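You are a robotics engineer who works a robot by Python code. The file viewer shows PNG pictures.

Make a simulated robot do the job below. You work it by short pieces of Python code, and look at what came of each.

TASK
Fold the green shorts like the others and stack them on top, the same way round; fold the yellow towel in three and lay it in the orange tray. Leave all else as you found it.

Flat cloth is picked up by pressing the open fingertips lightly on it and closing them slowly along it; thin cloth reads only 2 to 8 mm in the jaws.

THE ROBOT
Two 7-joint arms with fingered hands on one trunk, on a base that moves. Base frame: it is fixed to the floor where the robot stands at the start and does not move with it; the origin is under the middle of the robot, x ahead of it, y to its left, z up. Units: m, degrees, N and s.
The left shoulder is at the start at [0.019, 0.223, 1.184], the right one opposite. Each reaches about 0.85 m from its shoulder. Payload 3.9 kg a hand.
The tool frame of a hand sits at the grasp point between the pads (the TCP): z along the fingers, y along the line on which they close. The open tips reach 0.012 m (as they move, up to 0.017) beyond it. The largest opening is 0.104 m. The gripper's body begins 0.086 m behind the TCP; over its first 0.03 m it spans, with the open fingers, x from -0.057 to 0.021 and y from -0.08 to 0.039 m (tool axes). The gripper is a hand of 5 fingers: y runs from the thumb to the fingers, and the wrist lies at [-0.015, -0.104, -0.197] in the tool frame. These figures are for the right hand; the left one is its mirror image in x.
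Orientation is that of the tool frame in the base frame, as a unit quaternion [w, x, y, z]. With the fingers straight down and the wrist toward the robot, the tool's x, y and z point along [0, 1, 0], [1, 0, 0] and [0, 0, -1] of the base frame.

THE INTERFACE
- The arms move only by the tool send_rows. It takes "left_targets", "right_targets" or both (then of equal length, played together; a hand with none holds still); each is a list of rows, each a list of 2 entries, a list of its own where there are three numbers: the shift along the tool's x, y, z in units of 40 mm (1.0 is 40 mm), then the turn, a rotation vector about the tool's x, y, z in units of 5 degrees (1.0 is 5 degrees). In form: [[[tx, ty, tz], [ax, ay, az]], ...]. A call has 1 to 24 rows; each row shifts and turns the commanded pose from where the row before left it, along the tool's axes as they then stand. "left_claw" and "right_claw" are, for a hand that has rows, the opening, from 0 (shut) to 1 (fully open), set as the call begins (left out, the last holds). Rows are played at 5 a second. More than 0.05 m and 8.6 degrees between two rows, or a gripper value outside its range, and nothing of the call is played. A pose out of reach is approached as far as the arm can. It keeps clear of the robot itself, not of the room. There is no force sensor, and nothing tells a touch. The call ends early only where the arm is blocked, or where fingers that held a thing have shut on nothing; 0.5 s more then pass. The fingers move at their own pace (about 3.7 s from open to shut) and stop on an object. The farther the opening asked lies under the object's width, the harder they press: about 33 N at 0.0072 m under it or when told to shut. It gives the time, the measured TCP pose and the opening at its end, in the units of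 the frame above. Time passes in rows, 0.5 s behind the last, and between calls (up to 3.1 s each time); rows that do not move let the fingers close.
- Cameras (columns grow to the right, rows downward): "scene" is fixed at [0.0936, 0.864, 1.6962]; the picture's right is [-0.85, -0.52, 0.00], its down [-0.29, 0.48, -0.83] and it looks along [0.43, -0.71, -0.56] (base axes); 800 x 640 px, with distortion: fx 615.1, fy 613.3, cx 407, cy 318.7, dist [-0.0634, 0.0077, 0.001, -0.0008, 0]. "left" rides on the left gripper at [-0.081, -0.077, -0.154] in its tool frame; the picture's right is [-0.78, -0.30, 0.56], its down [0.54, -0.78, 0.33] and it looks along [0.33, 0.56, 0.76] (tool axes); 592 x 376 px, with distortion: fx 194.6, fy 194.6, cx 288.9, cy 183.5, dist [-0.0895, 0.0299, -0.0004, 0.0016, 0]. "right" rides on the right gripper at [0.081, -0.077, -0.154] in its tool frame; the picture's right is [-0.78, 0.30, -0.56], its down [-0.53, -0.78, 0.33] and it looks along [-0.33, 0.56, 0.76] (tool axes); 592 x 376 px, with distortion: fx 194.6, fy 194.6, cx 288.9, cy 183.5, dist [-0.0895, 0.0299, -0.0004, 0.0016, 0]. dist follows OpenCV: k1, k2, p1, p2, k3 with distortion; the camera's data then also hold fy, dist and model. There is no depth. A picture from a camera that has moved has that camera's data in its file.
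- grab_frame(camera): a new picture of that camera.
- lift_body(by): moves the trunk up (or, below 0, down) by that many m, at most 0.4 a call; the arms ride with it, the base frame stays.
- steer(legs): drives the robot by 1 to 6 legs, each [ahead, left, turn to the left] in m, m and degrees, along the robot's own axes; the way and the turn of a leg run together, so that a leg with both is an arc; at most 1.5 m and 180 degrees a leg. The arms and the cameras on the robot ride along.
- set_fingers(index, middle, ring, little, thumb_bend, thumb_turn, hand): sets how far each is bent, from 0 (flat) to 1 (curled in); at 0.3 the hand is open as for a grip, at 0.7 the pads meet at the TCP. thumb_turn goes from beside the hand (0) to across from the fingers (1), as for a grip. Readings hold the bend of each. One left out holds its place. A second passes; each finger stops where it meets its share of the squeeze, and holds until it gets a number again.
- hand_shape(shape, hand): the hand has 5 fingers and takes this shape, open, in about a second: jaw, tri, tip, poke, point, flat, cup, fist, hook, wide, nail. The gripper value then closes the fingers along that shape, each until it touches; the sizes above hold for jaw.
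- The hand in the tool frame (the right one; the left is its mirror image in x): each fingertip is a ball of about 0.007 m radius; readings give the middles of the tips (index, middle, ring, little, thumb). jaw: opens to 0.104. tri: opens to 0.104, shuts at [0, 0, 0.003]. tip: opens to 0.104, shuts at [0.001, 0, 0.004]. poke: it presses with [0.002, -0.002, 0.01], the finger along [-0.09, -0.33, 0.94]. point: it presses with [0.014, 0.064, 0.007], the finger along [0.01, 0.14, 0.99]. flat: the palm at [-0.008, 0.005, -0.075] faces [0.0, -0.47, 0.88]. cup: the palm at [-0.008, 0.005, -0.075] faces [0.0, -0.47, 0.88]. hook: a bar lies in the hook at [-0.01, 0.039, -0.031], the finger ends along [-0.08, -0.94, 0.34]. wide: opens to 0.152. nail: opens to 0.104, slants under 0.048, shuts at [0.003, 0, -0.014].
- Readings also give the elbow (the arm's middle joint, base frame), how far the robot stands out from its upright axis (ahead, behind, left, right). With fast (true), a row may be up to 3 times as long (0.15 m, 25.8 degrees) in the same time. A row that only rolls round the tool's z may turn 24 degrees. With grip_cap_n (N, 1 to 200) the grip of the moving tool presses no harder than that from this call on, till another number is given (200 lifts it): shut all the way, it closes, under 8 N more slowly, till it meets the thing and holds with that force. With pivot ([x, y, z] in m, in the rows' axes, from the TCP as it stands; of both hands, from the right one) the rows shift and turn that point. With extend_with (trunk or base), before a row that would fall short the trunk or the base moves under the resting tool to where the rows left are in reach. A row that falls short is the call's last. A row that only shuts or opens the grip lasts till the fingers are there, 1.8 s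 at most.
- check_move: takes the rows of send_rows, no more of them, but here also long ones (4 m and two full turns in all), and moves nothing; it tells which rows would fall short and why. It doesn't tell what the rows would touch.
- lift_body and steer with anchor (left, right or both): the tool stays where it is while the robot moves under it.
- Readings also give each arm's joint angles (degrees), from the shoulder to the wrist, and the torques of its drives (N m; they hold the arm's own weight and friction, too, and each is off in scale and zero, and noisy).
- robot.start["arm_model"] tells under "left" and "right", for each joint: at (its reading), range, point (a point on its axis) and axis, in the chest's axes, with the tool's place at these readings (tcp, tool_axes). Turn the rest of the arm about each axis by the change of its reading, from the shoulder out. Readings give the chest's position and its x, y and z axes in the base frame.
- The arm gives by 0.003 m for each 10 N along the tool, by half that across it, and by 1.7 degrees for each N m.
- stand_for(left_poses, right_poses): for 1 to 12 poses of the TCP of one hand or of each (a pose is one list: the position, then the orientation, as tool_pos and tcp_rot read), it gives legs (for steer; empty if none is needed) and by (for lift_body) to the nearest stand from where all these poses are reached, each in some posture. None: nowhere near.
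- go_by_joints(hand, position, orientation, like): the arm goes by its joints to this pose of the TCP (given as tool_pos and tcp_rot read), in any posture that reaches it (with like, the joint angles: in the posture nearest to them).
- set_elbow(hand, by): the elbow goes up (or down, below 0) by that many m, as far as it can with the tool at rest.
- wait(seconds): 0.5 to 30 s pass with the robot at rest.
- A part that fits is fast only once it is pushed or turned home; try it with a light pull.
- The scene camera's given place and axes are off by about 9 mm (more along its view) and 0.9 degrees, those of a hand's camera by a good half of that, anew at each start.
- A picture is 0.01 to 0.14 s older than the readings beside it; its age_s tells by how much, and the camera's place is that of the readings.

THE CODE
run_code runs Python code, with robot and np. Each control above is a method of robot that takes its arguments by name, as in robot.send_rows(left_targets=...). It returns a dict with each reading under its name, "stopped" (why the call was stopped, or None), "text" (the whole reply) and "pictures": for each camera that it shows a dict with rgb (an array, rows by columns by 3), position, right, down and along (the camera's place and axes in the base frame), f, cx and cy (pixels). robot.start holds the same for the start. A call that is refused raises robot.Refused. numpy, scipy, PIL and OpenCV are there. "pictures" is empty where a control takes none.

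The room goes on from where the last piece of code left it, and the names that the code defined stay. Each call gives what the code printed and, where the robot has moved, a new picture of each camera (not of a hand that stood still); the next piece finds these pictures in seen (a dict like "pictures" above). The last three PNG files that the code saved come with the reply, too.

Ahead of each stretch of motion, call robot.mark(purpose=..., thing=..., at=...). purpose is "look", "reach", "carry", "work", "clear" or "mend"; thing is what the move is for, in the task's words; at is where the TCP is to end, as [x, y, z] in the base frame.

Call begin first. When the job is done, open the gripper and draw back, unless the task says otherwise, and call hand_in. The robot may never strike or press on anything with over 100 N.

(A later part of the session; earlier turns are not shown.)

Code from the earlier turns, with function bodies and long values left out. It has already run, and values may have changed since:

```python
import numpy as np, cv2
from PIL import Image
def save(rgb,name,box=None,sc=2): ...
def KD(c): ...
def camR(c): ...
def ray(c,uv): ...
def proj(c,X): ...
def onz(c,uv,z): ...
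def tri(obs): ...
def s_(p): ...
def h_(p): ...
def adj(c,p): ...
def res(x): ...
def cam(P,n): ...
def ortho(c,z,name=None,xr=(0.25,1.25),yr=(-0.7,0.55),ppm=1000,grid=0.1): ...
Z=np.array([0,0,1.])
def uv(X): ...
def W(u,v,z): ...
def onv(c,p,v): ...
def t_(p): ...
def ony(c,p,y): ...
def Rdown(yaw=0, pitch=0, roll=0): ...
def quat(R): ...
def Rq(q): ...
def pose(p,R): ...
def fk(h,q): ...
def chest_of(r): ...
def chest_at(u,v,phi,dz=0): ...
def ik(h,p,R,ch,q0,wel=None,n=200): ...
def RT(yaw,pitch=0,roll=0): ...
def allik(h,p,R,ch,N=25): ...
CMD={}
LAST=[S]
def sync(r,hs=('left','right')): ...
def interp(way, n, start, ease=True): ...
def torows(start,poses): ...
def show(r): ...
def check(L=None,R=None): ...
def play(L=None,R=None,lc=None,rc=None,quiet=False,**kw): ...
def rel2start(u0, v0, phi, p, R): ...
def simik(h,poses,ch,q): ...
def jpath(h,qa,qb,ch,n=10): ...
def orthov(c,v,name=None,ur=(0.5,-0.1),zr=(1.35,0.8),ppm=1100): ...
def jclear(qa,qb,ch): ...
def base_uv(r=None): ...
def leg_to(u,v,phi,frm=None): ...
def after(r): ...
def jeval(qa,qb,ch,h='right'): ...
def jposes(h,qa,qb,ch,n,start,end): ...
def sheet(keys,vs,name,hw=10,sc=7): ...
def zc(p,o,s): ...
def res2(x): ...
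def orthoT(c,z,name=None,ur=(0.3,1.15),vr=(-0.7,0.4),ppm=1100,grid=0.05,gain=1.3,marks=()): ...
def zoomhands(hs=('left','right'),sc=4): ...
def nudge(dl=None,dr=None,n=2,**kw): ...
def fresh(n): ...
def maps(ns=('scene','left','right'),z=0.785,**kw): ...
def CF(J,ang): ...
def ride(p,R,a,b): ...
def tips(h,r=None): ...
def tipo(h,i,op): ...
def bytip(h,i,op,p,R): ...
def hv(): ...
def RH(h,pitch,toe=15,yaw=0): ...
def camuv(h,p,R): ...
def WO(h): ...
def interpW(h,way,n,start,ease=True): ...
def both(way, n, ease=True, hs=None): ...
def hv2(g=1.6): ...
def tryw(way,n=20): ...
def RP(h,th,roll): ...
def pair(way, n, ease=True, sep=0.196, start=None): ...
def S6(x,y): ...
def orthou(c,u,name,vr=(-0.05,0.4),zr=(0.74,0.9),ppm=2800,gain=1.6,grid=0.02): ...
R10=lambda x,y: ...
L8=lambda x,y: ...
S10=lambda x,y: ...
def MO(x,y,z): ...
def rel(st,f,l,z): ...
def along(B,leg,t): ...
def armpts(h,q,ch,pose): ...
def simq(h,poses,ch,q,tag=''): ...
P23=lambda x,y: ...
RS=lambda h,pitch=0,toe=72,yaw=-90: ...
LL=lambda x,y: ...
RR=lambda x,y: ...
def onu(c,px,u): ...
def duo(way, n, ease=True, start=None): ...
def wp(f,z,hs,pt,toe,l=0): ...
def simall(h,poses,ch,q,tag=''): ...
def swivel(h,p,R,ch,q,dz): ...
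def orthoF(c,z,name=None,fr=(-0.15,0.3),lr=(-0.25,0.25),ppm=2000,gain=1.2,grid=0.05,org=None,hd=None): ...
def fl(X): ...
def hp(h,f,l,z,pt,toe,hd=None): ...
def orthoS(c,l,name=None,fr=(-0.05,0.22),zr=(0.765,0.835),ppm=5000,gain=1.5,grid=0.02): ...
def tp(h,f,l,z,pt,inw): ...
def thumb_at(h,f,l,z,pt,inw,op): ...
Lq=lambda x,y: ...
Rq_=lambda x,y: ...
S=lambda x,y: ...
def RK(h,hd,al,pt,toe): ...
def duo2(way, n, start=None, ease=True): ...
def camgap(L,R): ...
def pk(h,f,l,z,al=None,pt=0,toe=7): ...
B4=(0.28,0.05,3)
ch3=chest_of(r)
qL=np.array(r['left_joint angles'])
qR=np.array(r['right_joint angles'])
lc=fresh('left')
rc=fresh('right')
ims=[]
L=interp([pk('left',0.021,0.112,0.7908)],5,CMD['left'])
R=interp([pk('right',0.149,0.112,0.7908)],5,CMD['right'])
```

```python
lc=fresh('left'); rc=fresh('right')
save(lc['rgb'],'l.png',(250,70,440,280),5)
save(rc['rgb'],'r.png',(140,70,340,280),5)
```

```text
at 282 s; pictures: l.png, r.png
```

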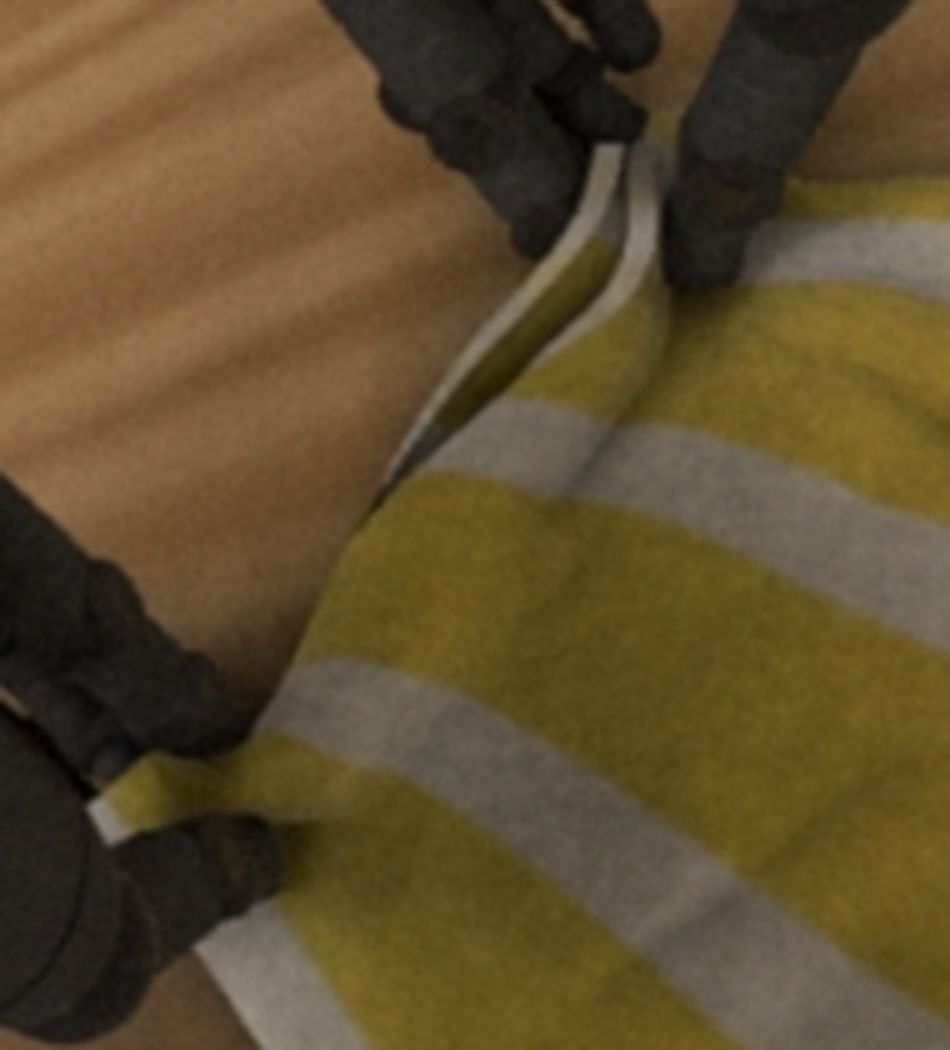

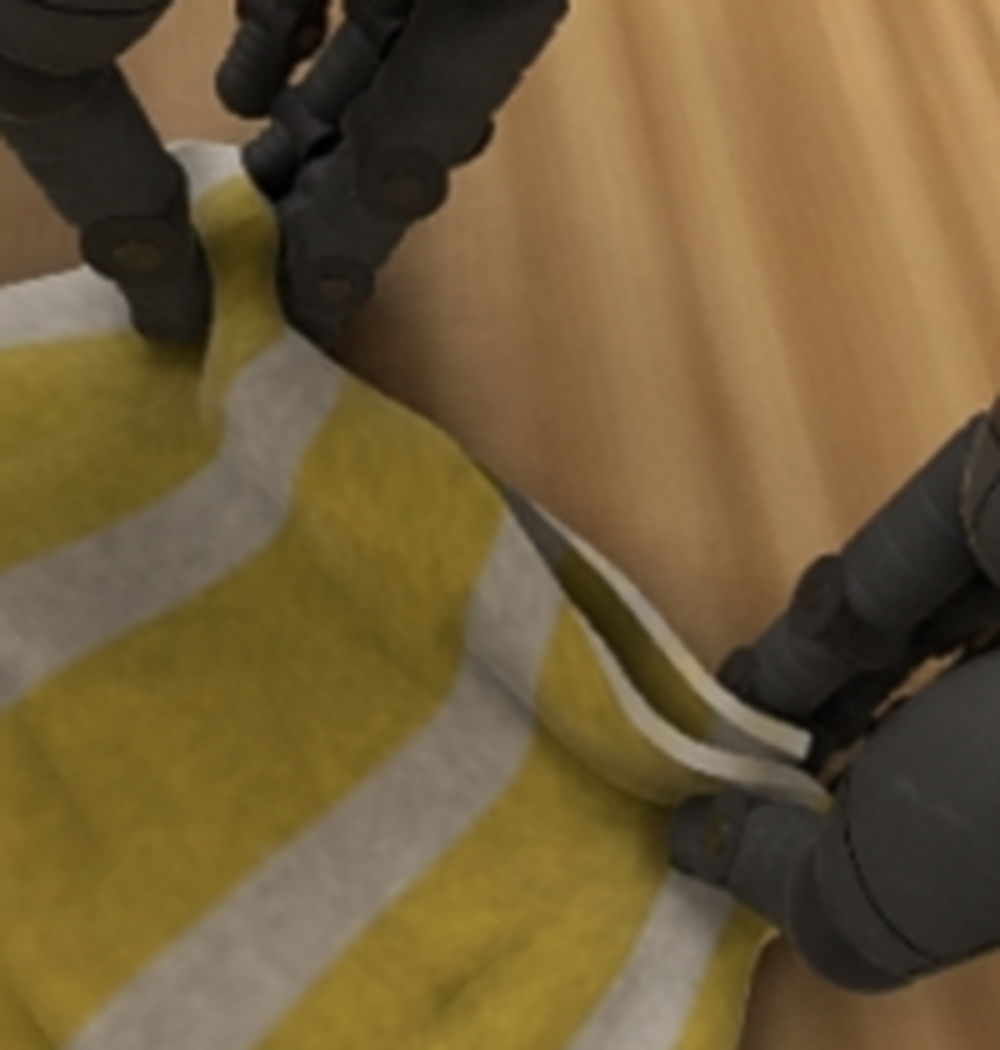

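```python
robot.mark(purpose='carry',thing='yellow towel',at=[float(x) for x in W(0.81,0.253,0.815)])
L=interp([pk('left',0.020,0.112,0.81),pk('left',0.018,0.112,0.85,pt=6)],5,CMD['left']); R=interp([pk('right',0.150,0.112,0.81),pk('right',0.153,0.112,0.85,pt=6)],5,CMD['right'])
print(camgap(L,R))
if check(L,R):
    r=play(L,R)
s=fresh('scene'); lc=fresh('left'); rc=fresh('right')
save(s['rgb'],'s.png',(390,270,520,380),7)
save(lc['rgb'],'l.png',(230,70,480,330),4)
save(rc['rgb'],'r.png',(100,70,350,330),4)
```

```text
0.074
every row is in reach
t 283.7 base [0.2539, -0.0319, -5.7] chest [0.2278, -0.0328, 1.245]
left uvz [0.6681, -0.2418, 0.8501] err mm [1.2, -1.1, 0.1] [0.2, -0.1, 0.2] open 0.0 elbow [0.5319 0.0791 1.018 ] 
   q [45.7, -1.2, -78.6, 85.2, 0.4, -96.5, 99.0] tq [11.82, -3.96, 4.12, 4.06, -0.16, -0.78, -0.47]
right uvz [0.7444, -0.3498, 0.8492] err mm [-0.2, 1.3, -0.8] [0.3, 0.4, 0.0] open 0.0 elbow [ 0.4046 -0.4813  1.067 ] 
   q [49.7, 30.8, -48.7, 58.9, 92.6, -65.9, -58.7] tq [20.03, 5.3, 5.4, 2.87, 0.22, 0.77, -0.2]
at 284 s; pictures: scene, right, left, s.png, l.png, r.png
```

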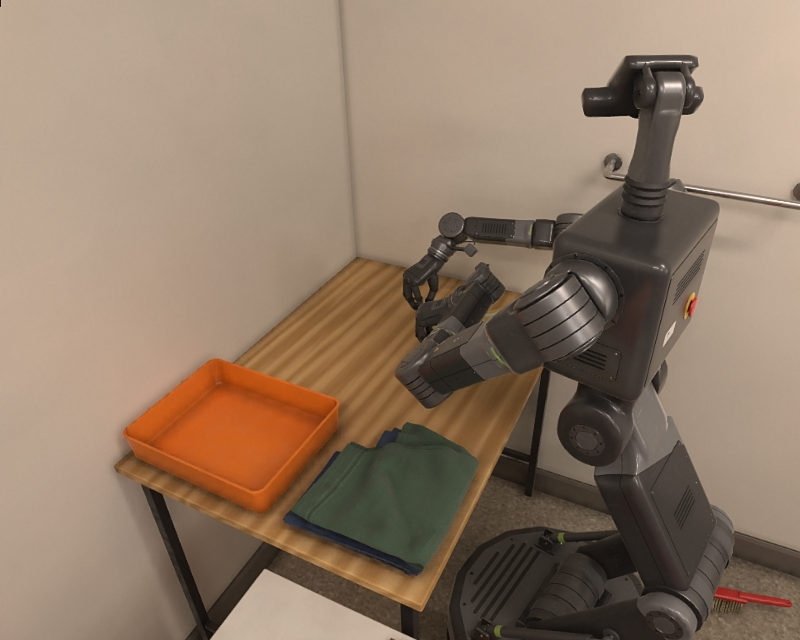

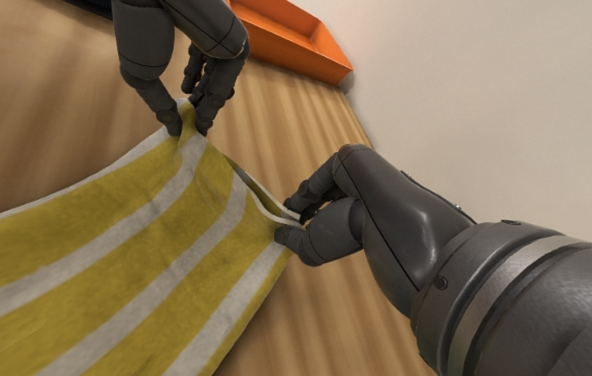

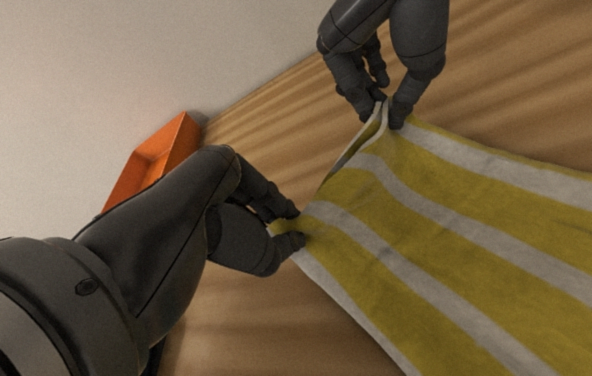

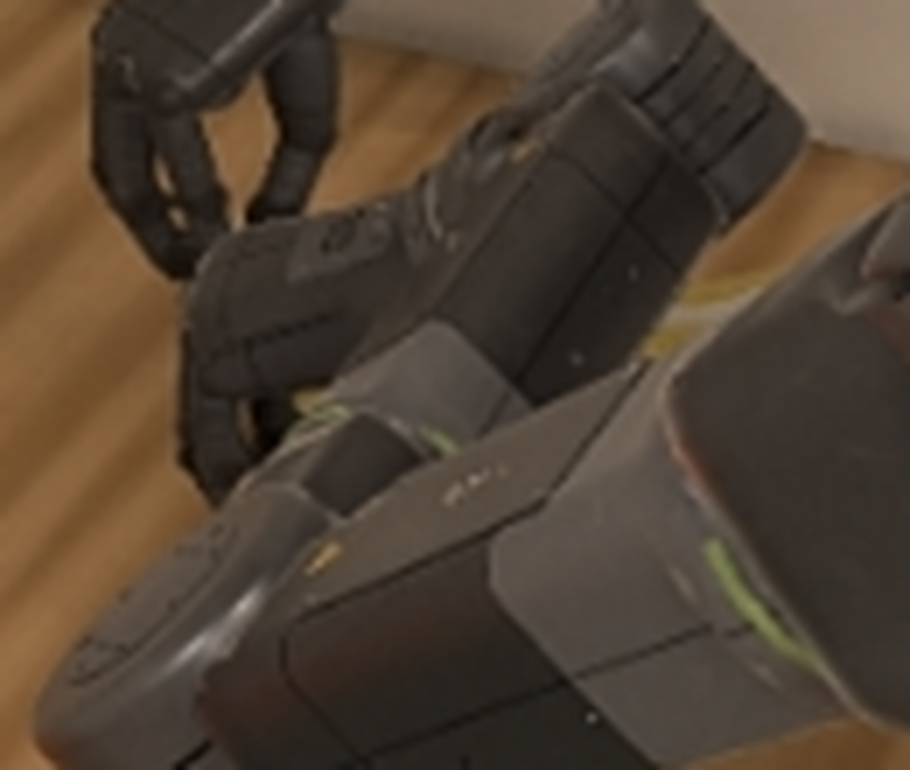

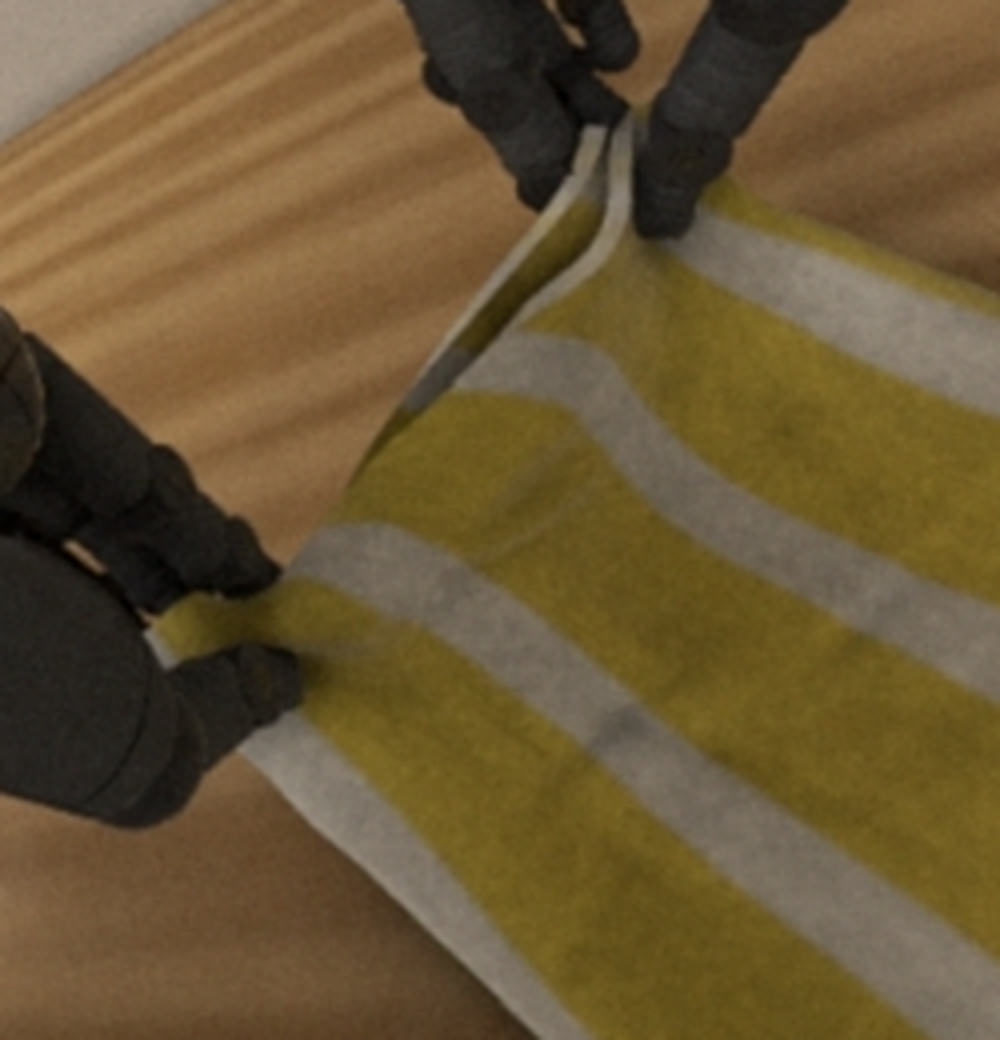

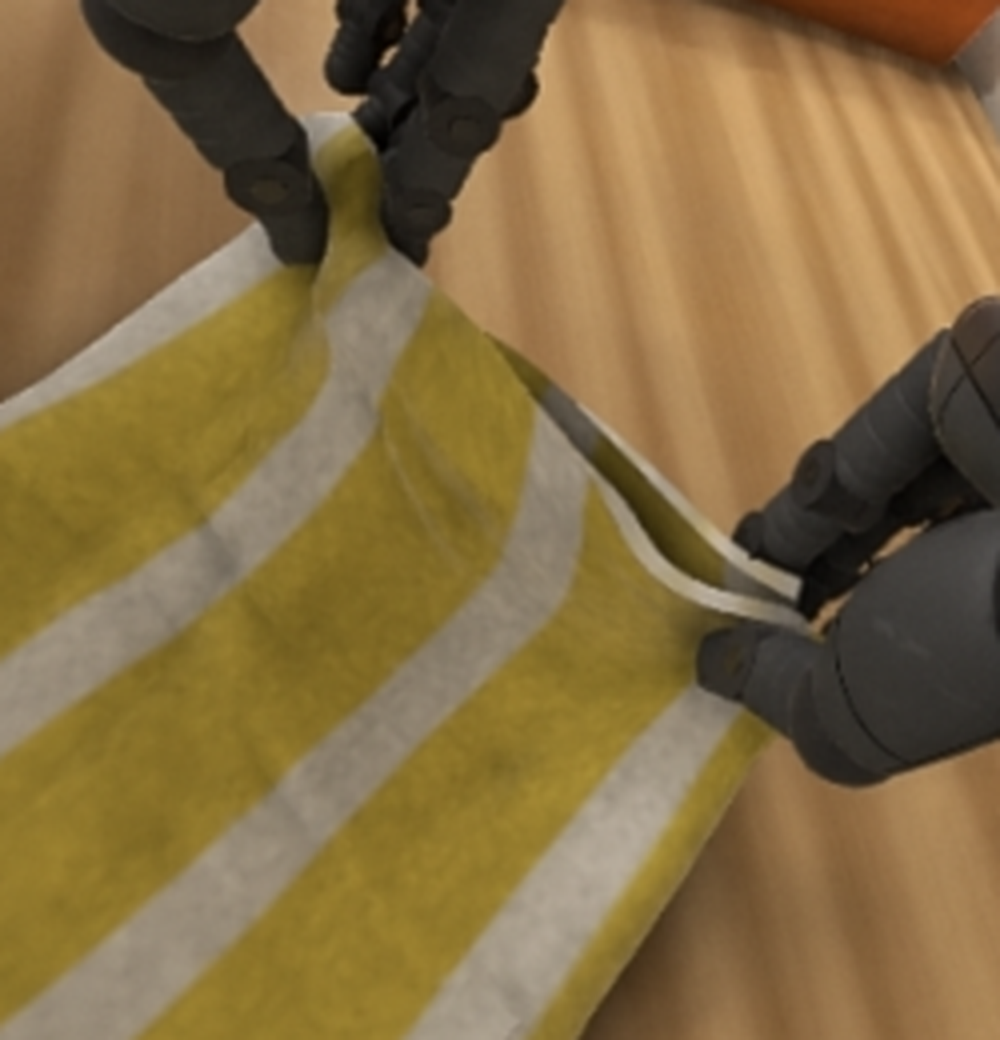

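```python
r=LAST[0]; ch3=chest_of(r); qL=np.array(r['left_joint angles']); qR=np.array(r['right_joint angles'])
m=uv((CMD['left'][0]+CMD['right'][0])/2)[:2]; print(m)
def segd(a,b,c,d):
    t=np.linspace(0,1,60)[:,None]; A=a+(b-a)*t; B=c+(d-c)*t
    return np.linalg.norm(A[:,None]-B[None],axis=2).min()
way=[(*(m+(0.015,0.02)),0.93,28,0.068,21,18,10),(*(m+(0.035,0.05)),1.03,19,0.069,18,31,12),(*(m+(0.09,0.13)),1.14,0,0.07,16,45,14)]
L2,R2=duo2(way,14)
q=qL.copy(); q2=qR.copy(); cam=np.array(s['position'])
for a,b in zip(L2,R2):
    q,e,ea,P=ik('left',*a,ch3,q); q2,e2,_,P2=ik('right',*b,ch3,q2)
    out=[]
    for tgt in (a[0]-0.05*Z,a[0]-0.12*Z,(a[0]+b[0])/2-0.05*Z):
        out.append(min(segd(cam,tgt,P[1],P[3]),segd(cam,tgt,P[3],P[5]),segd(cam,tgt,P[5],a[0]+a[1]@[0,0,-0.08])+0.01))
    print(np.round(uv(a[0]),3),np.round(out,3),np.round(q).astype(int),np.round(uv(P[3]),2),'R',np.round(uv(P2[3]),2),round(e+e2,1))
print(camgap(L2,R2))
```

```text
[ 0.7058 -0.2958]
[ 0.671 -0.236  0.866] [0.018 0.007 0.04 ] [ 46   0 -79  88  -1 -98  99] [0.54 0.09 1.02] R [ 0.4  -0.49  1.07] 0.0
[ 0.677 -0.23   0.885] [0.02  0.006 0.042] [ 48   2 -80  92  -2 -99  98] [0.55 0.09 1.03] R [ 0.39 -0.49  1.07] 0.0
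[ 0.682 -0.223  0.907] [0.025 0.003 0.046] [  49    4  -80   96   -4 -100   98] [0.55 0.1  1.03] R [ 0.39 -0.5   1.07] 0.0
[ 0.689 -0.215  0.931] [0.03 0.01 0.05] [  51    6  -81  100   -5 -101   97] [0.56 0.11 1.04] R [ 0.38 -0.5   1.07] 0.0
[ 0.697 -0.206  0.957] [0.033 0.006 0.053] [  53    8  -81  104   -6 -102   95] [0.57 0.13 1.05] R [ 0.37 -0.51  1.07] 0.0
[ 0.705 -0.196  0.985] [0.039 0.008 0.056] [  55   11  -80  109   -7 -102   94] [0.58 0.14 1.06] R [ 0.37 -0.51  1.07] 0.0
[ 0.713 -0.187  1.013] [0.045 0.013 0.059] [  57   14  -80  113   -8 -101   92] [0.59 0.15 1.07] R [ 0.36 -0.52  1.07] 0.0
[ 0.724 -0.174  1.039] [0.05  0.018 0.063] [ 60  18 -79 116  -8 -98  90] [0.59 0.17 1.09] R [ 0.36 -0.52  1.07] 0.0
[ 0.739 -0.158  1.059] [0.056 0.023 0.06 ] [ 61  23 -78 119  -7 -92  89] [0.6  0.21 1.1 ] R [ 0.36 -0.52  1.07] 0.0
[ 0.753 -0.143  1.079] [0.061 0.029 0.056] [ 63  29 -77 122  -5 -86  88] [0.6  0.24 1.11] R [ 0.36 -0.52  1.07] 0.0
[ 0.766 -0.128  1.098] [0.065 0.034 0.051] [ 64  34 -75 123  -4 -79  87] [0.59 0.26 1.12] R [ 0.36 -0.51  1.06] 0.0
[ 0.778 -0.116  1.114] [0.068 0.038 0.045] [ 65  38 -74 123  -2 -73  86] [0.59 0.29 1.14] R [ 0.37 -0.5   1.05] 0.0
[ 0.787 -0.105  1.128] [0.069 0.041 0.04 ] [ 66  42 -73 123  -1 -67  86] [0.58 0.3  1.15] R [ 0.38 -0.48  1.05] 0.0
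[ 0.796 -0.096  1.14 ] [0.07  0.043 0.034] [ 67  45 -72 123   0 -62  85] [0.58 0.32 1.15] R [ 0.39 -0.47  1.04] 0.0
0.1
at 284 s; pictures: none, as the robot has not moved
```

```python
La,Ra=duo2([(*(m+(0.01,0.012)),0.92,29,0.068,21,17,10),(*(m+(0.025,0.035)),0.99,22,0.068,19,27,11)],8)
print(camgap(La,Ra))
if check(La,Ra):
    r=play(La,Ra)
s=fresh('scene'); lc=fresh('left'); rc=fresh('right')
save(s['rgb'],'s.png',(360,220,520,400),5)
```

```text
0.099
every row is in reach
t 285.9 base [0.2539, -0.032, -5.7] chest [0.2278, -0.0324, 1.2454]
left uvz [0.7069, -0.1987, 0.9899] err mm [1.6, -0.7, -0.1] [0.1, 0.2, -0.0] open 0.0 elbow [0.5818 0.139  1.066 ] 
   q [56.2, 11.0, -81.6, 108.9, -7.9, -101.6, 93.9] tq [12.75, -1.06, 6.25, 4.09, -0.74, -0.37, -0.34]
right uvz [0.7578, -0.3242, 0.9898] err mm [1.6, -0.2, -0.2] [-0.0, 0.0, -0.2] open 0.0 elbow [ 0.3574 -0.5173  1.069 ] 
   q [43.9, 39.8, -37.4, 82.3, 100.0, -53.2, -41.4] tq [16.41, 5.21, 6.05, 3.52, 0.54, 1.0, -0.03]
at 286 s; pictures: scene, right, left, s.png
```

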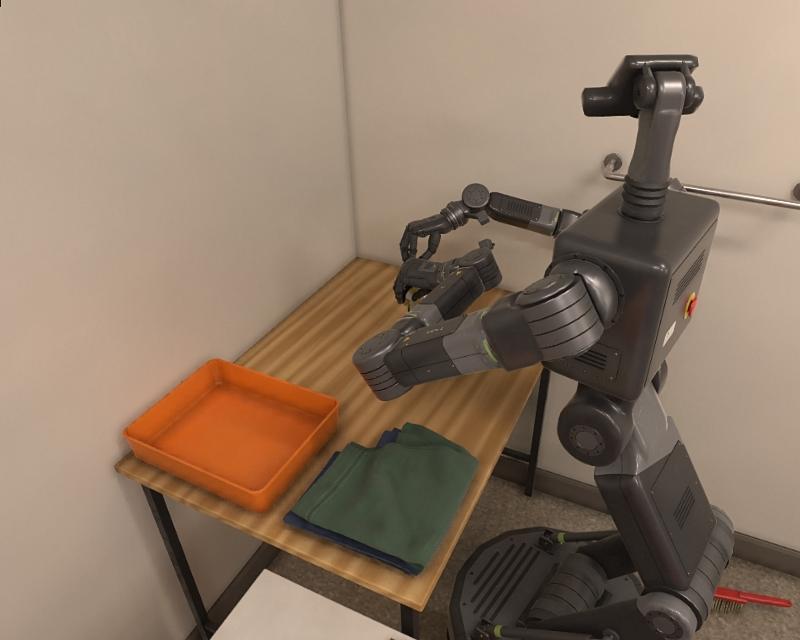

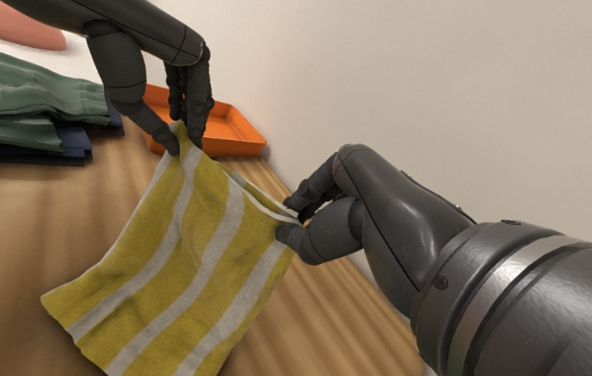

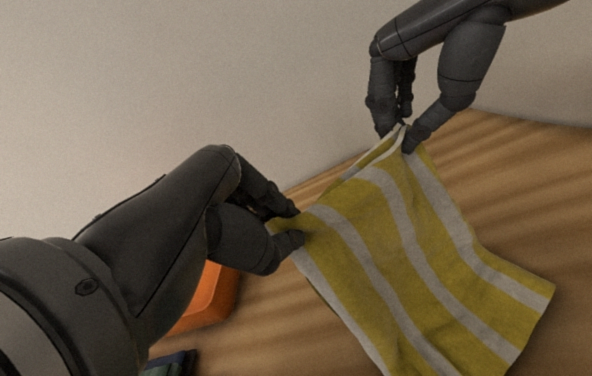

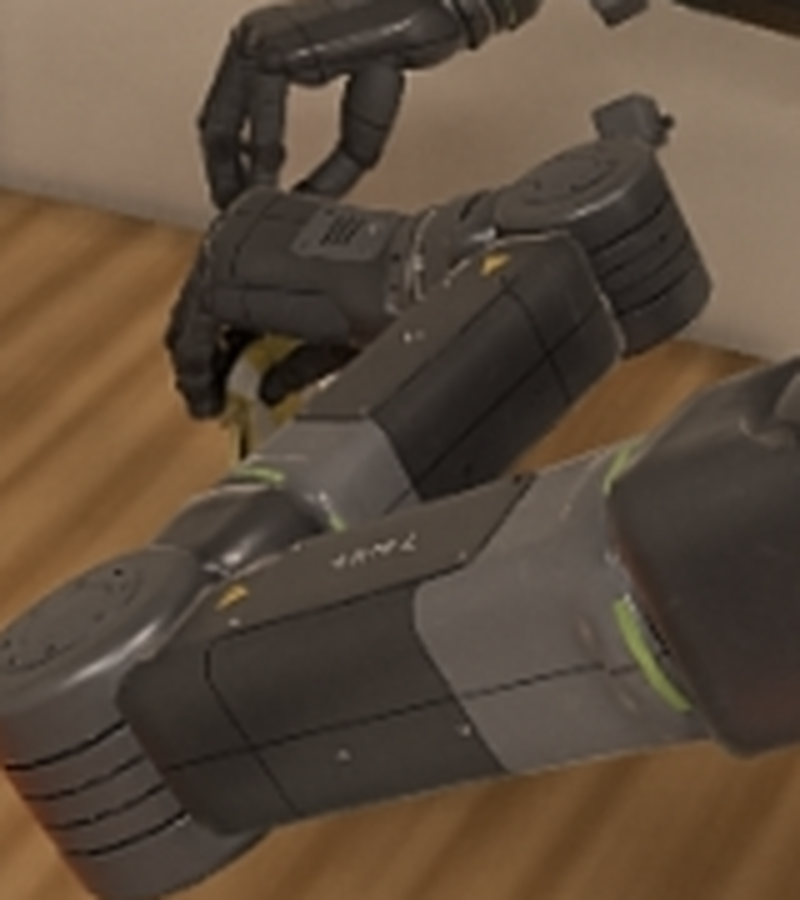

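```python
r=LAST[0]; ch3=chest_of(r); qL=np.array(r['left_joint angles']); qR=np.array(r['right_joint angles'])
Lb,Rb=duo2([(*(m+(0.04,0.055)),1.07,15,0.068,18,35,12),(*(m+(0.10,0.14)),1.14,-8,0.068,16,45,14)],10)
print(camgap(Lb,Rb)); a=simall('left',Lb,ch3,qL); b=simall('right',Rb,ch3,qR)
B3r=base_uv(); s2=(ride(*Lb[-1],B3r,B4),ride(*Rb[-1],B3r,B4)); print(uv(s2[0][0]),uv(s2[1][0]))
if check(Lb,Rb):
    r=play(Lb,Rb)
s=fresh('scene'); lc=fresh('left'); rc=fresh('right')
save(s['rgb'],'s.png',(300,170,500,400),4)
```

```text
0.137
 left [69, 50, -73, 118, 5, -44, 83] err 0.0 elbow [0.57 0.34 1.17] minv [0.59 0.15 1.07] wrist [0.65 0.05 1.2 ] q6 [-101.  -44.] q4 [111. 122.]
 right [39, 22, -28, 111, 27, -49, 24] err 0.0 elbow [ 0.39 -0.43  1.01] minv [ 0.35 -0.53  1.08] wrist [ 0.6  -0.31  1.2 ] q6 [-51. -38.] q4 [ 85. 111.]
[0.8345 0.1688 1.14  ] [0.8511 0.0338 1.14  ]
every row is in reach
t 289.5 base [0.2539, -0.032, -5.7] chest [0.2279, -0.0305, 1.2455]
left uvz [0.8166, -0.0894, 1.1397] err mm [1.5, -0.7, -0.3] [-0.1, 0.1, 0.2] open 0.0 elbow [0.5657 0.34   1.164 ] 
   q [67.6, 49.1, -71.2, 117.4, 5.8, -44.4, 81.4] tq [13.85, 2.67, 7.48, 1.31, -0.64, 0.13, -0.33]
right uvz [0.7972, -0.2231, 1.1397] err mm [0.9, 0.1, -0.3] [0.1, 0.1, 0.1] open 0.0 elbow [ 0.3914 -0.4557  1.031 ] 
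   q [41.5, 25.7, -33.3, 111.1, 26.0, -46.6, 30.8] tq [15.91, 1.95, 5.09, 3.94, -0.25, 1.2, -0.02]
at 291 s; pictures: scene, right, left, s.png
```

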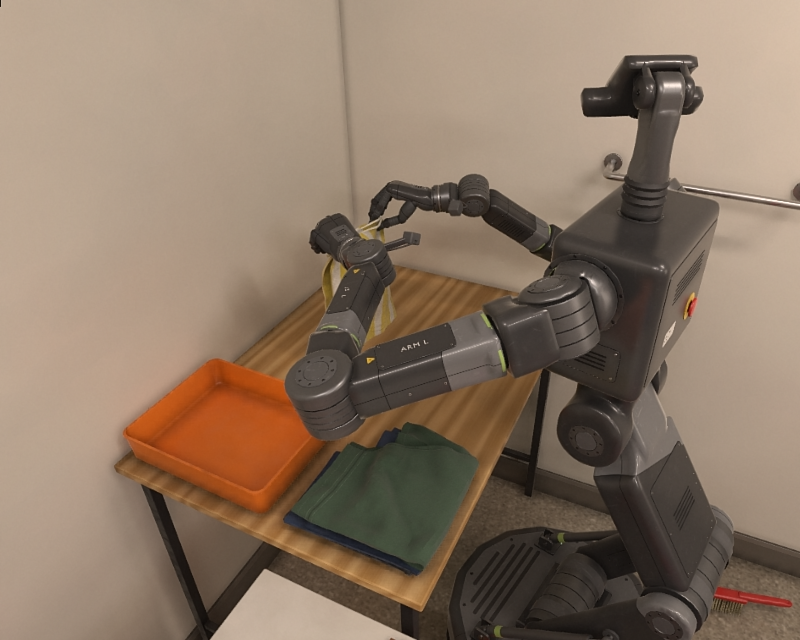

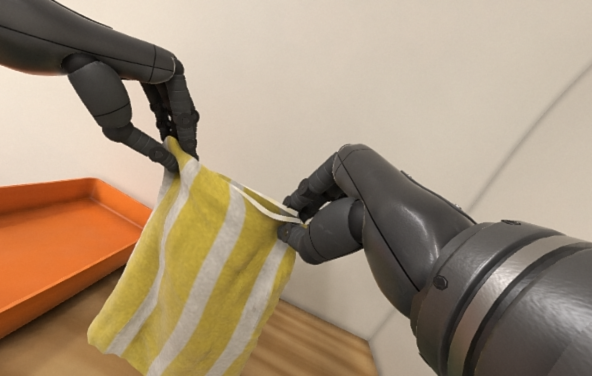

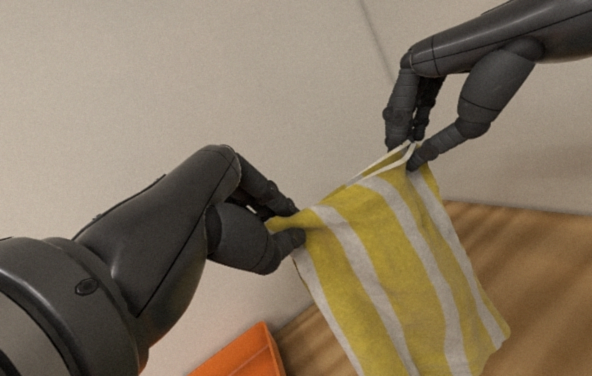

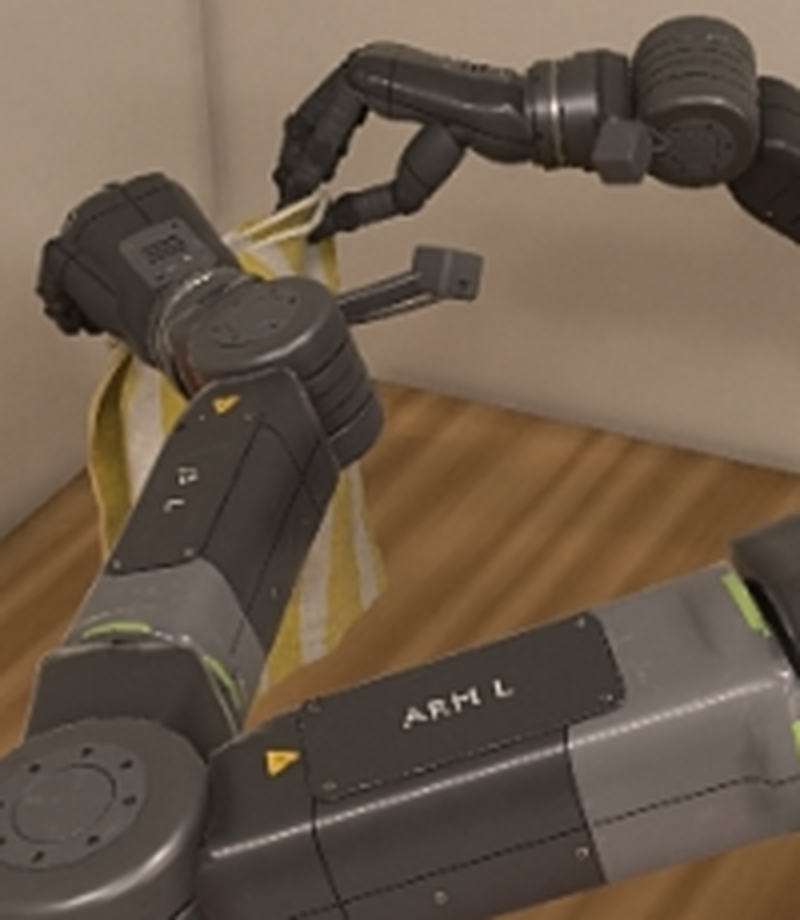

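```python
save(lc['rgb'],'l.png',(280,120,540,376),4)
save(rc['rgb'],'r.png',(60,120,320,376),4)
```

```text
at 291 s; pictures: l.png, r.png
```

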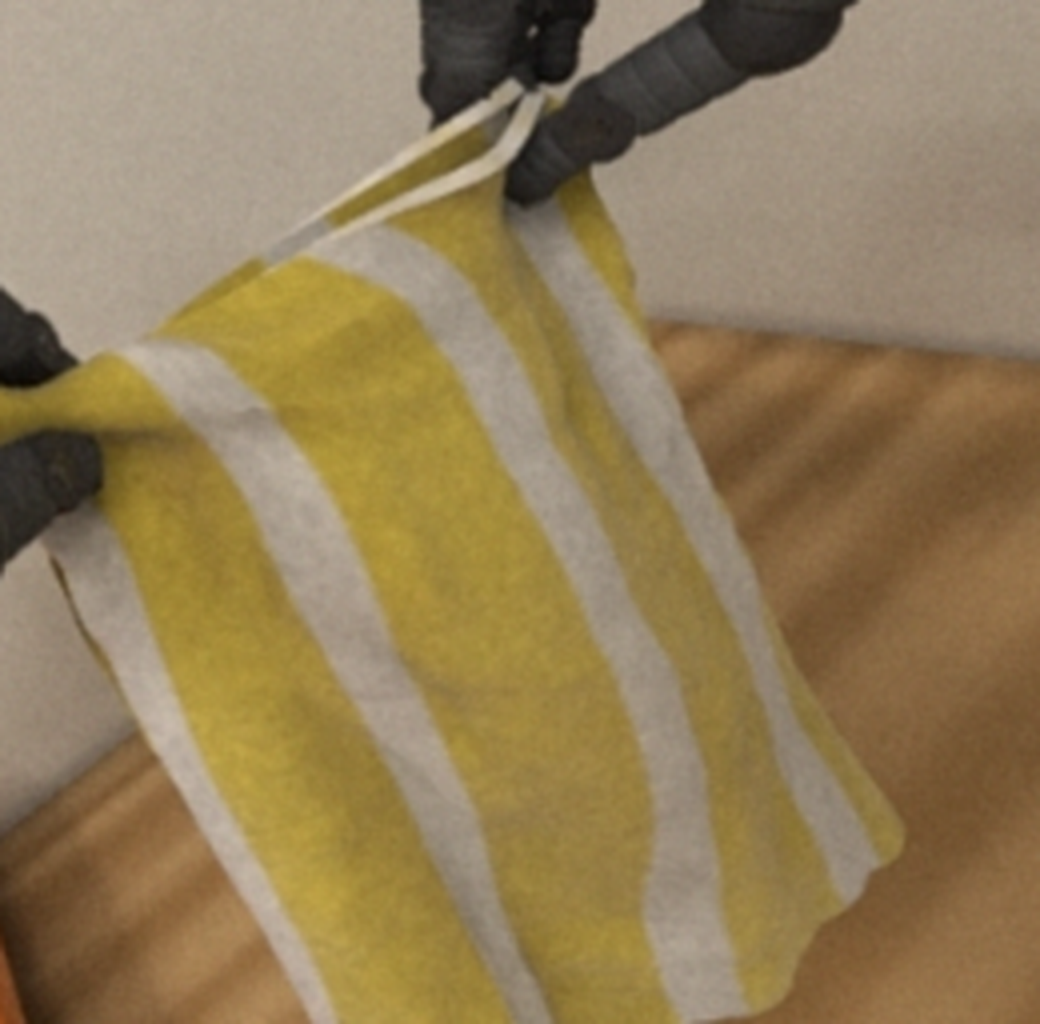

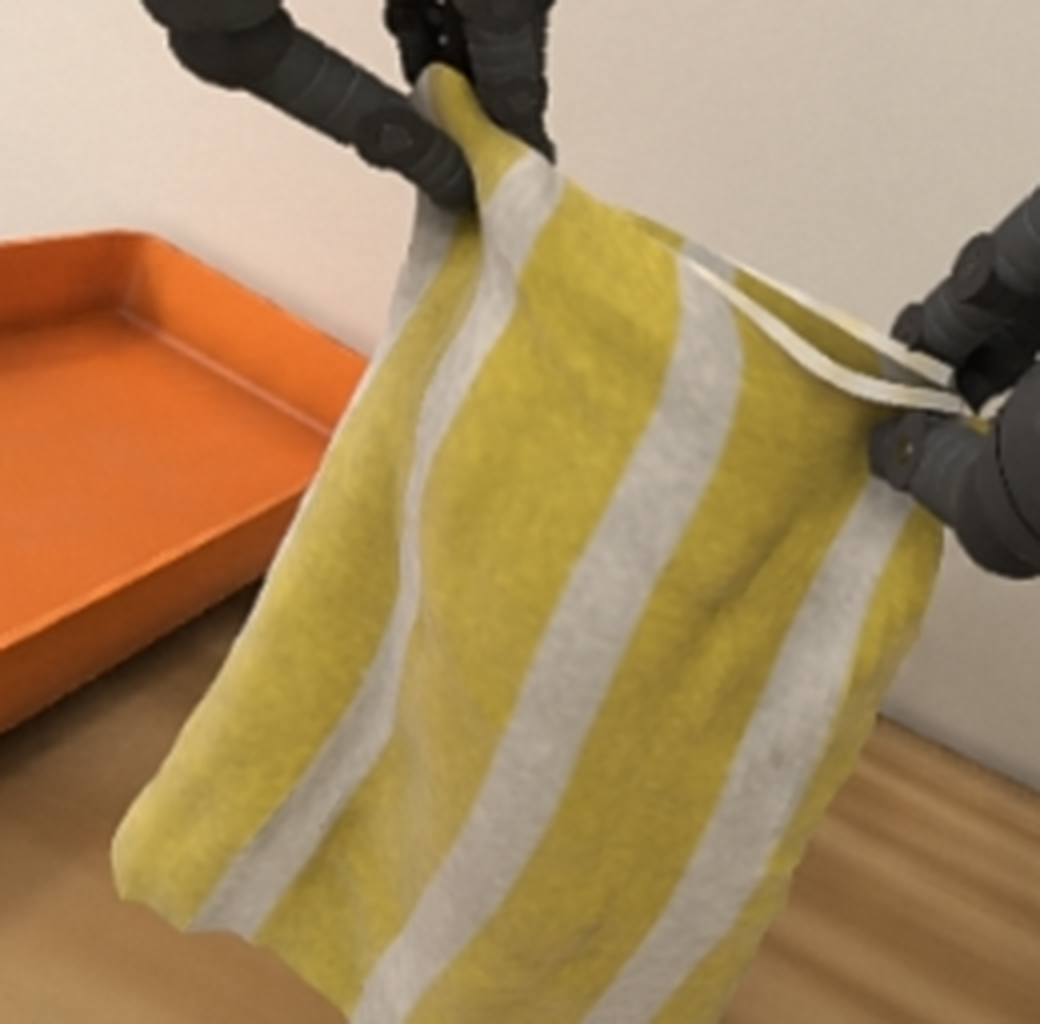

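```python
X,e=tri([(s,(300+385/4,170+597/4)),(lc,(280+900/4,120+845/4))]); print('right low corner',uv(X),e)
X2=onu(rc,(60+125/4,120+895/4),0.80); print('left low corner (u=0.80)',uv(X2), uv(onu(rc,(60+125/4,120+895/4),0.82)))
X3,e=tri([(s,(300+335/4,170+645/4)),(lc,(280+715/4,120+1015/4))]); print('stripe end',uv(X3),e)
if uv(X)[2]>0.865:
    leg=leg_to(*B4); print(leg)
    r=after(robot.steer(legs=[leg]))
```

```text
right low corner [ 0.771  -0.2559  0.8652] [0.0018, 0.0018]
left low corner (u=0.80) [ 0.8    -0.0696  0.8449] [ 0.82   -0.0544  0.8051]
stripe end [ 0.7632 -0.1647  0.8915] [0.0076, 0.0076]
[0.022508551883611855, 0.11209365676377242, 15.0]
t 293.8 base [0.2727, 0.08, 9.3] chest [0.2469, 0.0747, 1.2455]
left uvz [0.8358, 0.1668, 1.1396] err mm [0.0, 0.0, 0.0] [0.0, 0.0, 0.0] open 0.0 elbow [0.4827 0.5173 1.163 ] 
   q [67.5, 49.2, -71.2, 117.5, 5.7, -44.3, 81.4] tq [13.28, 2.36, 7.76, 1.86, -0.63, 0.17, -0.27]
right uvz [0.8515, 0.0326, 1.1399] err mm [0.0, 0.0, 0.0] [0.0, 0.0, 0.0] open 0.0 elbow [ 0.5187 -0.2957  1.031 ] 
   q [41.5, 25.7, -33.3, 111.1, 26.0, -46.6, 30.8] tq [15.91, 1.6, 4.96, 3.96, -0.21, 1.31, 0.01]
base uv [0.28 0.05 3.  ] out [0.6, 0.33, 0.53, 0.43]
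at 294 s; pictures: scene, right, left
```

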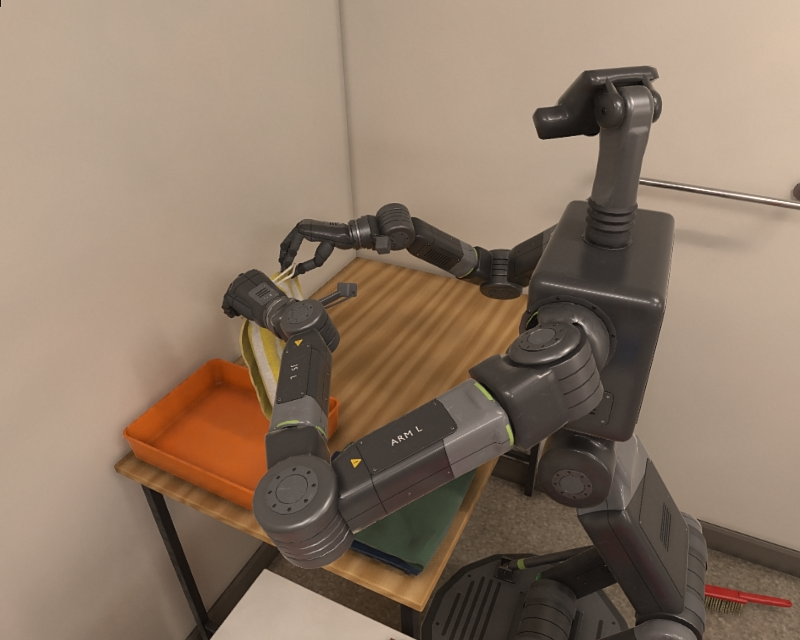

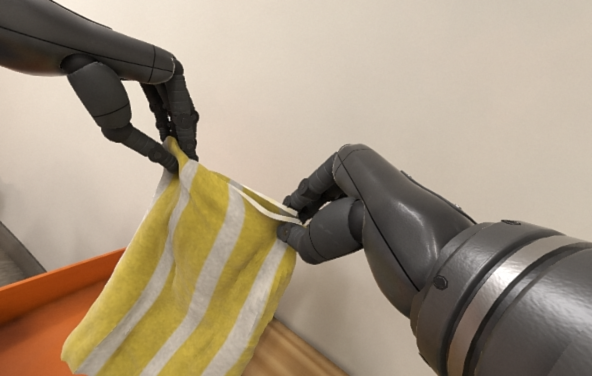

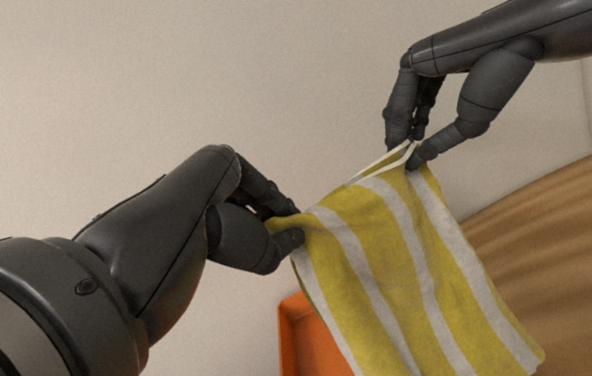

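```python
s=fresh('scene'); lc=fresh('left'); rc=fresh('right')
save(s['rgb'],'s.png',(110,240,370,520),4)
Image.fromarray(np.vstack([lc['rgb'],rc['rgb']]).astype(np.uint8)).resize((888,1128)).save('h.png')
orthoT(s,0.848,'st.png',(0.7,1.15),(-0.05,0.4),1800)
```

```text
at 298 s; pictures: s.png, h.png, st.png
```

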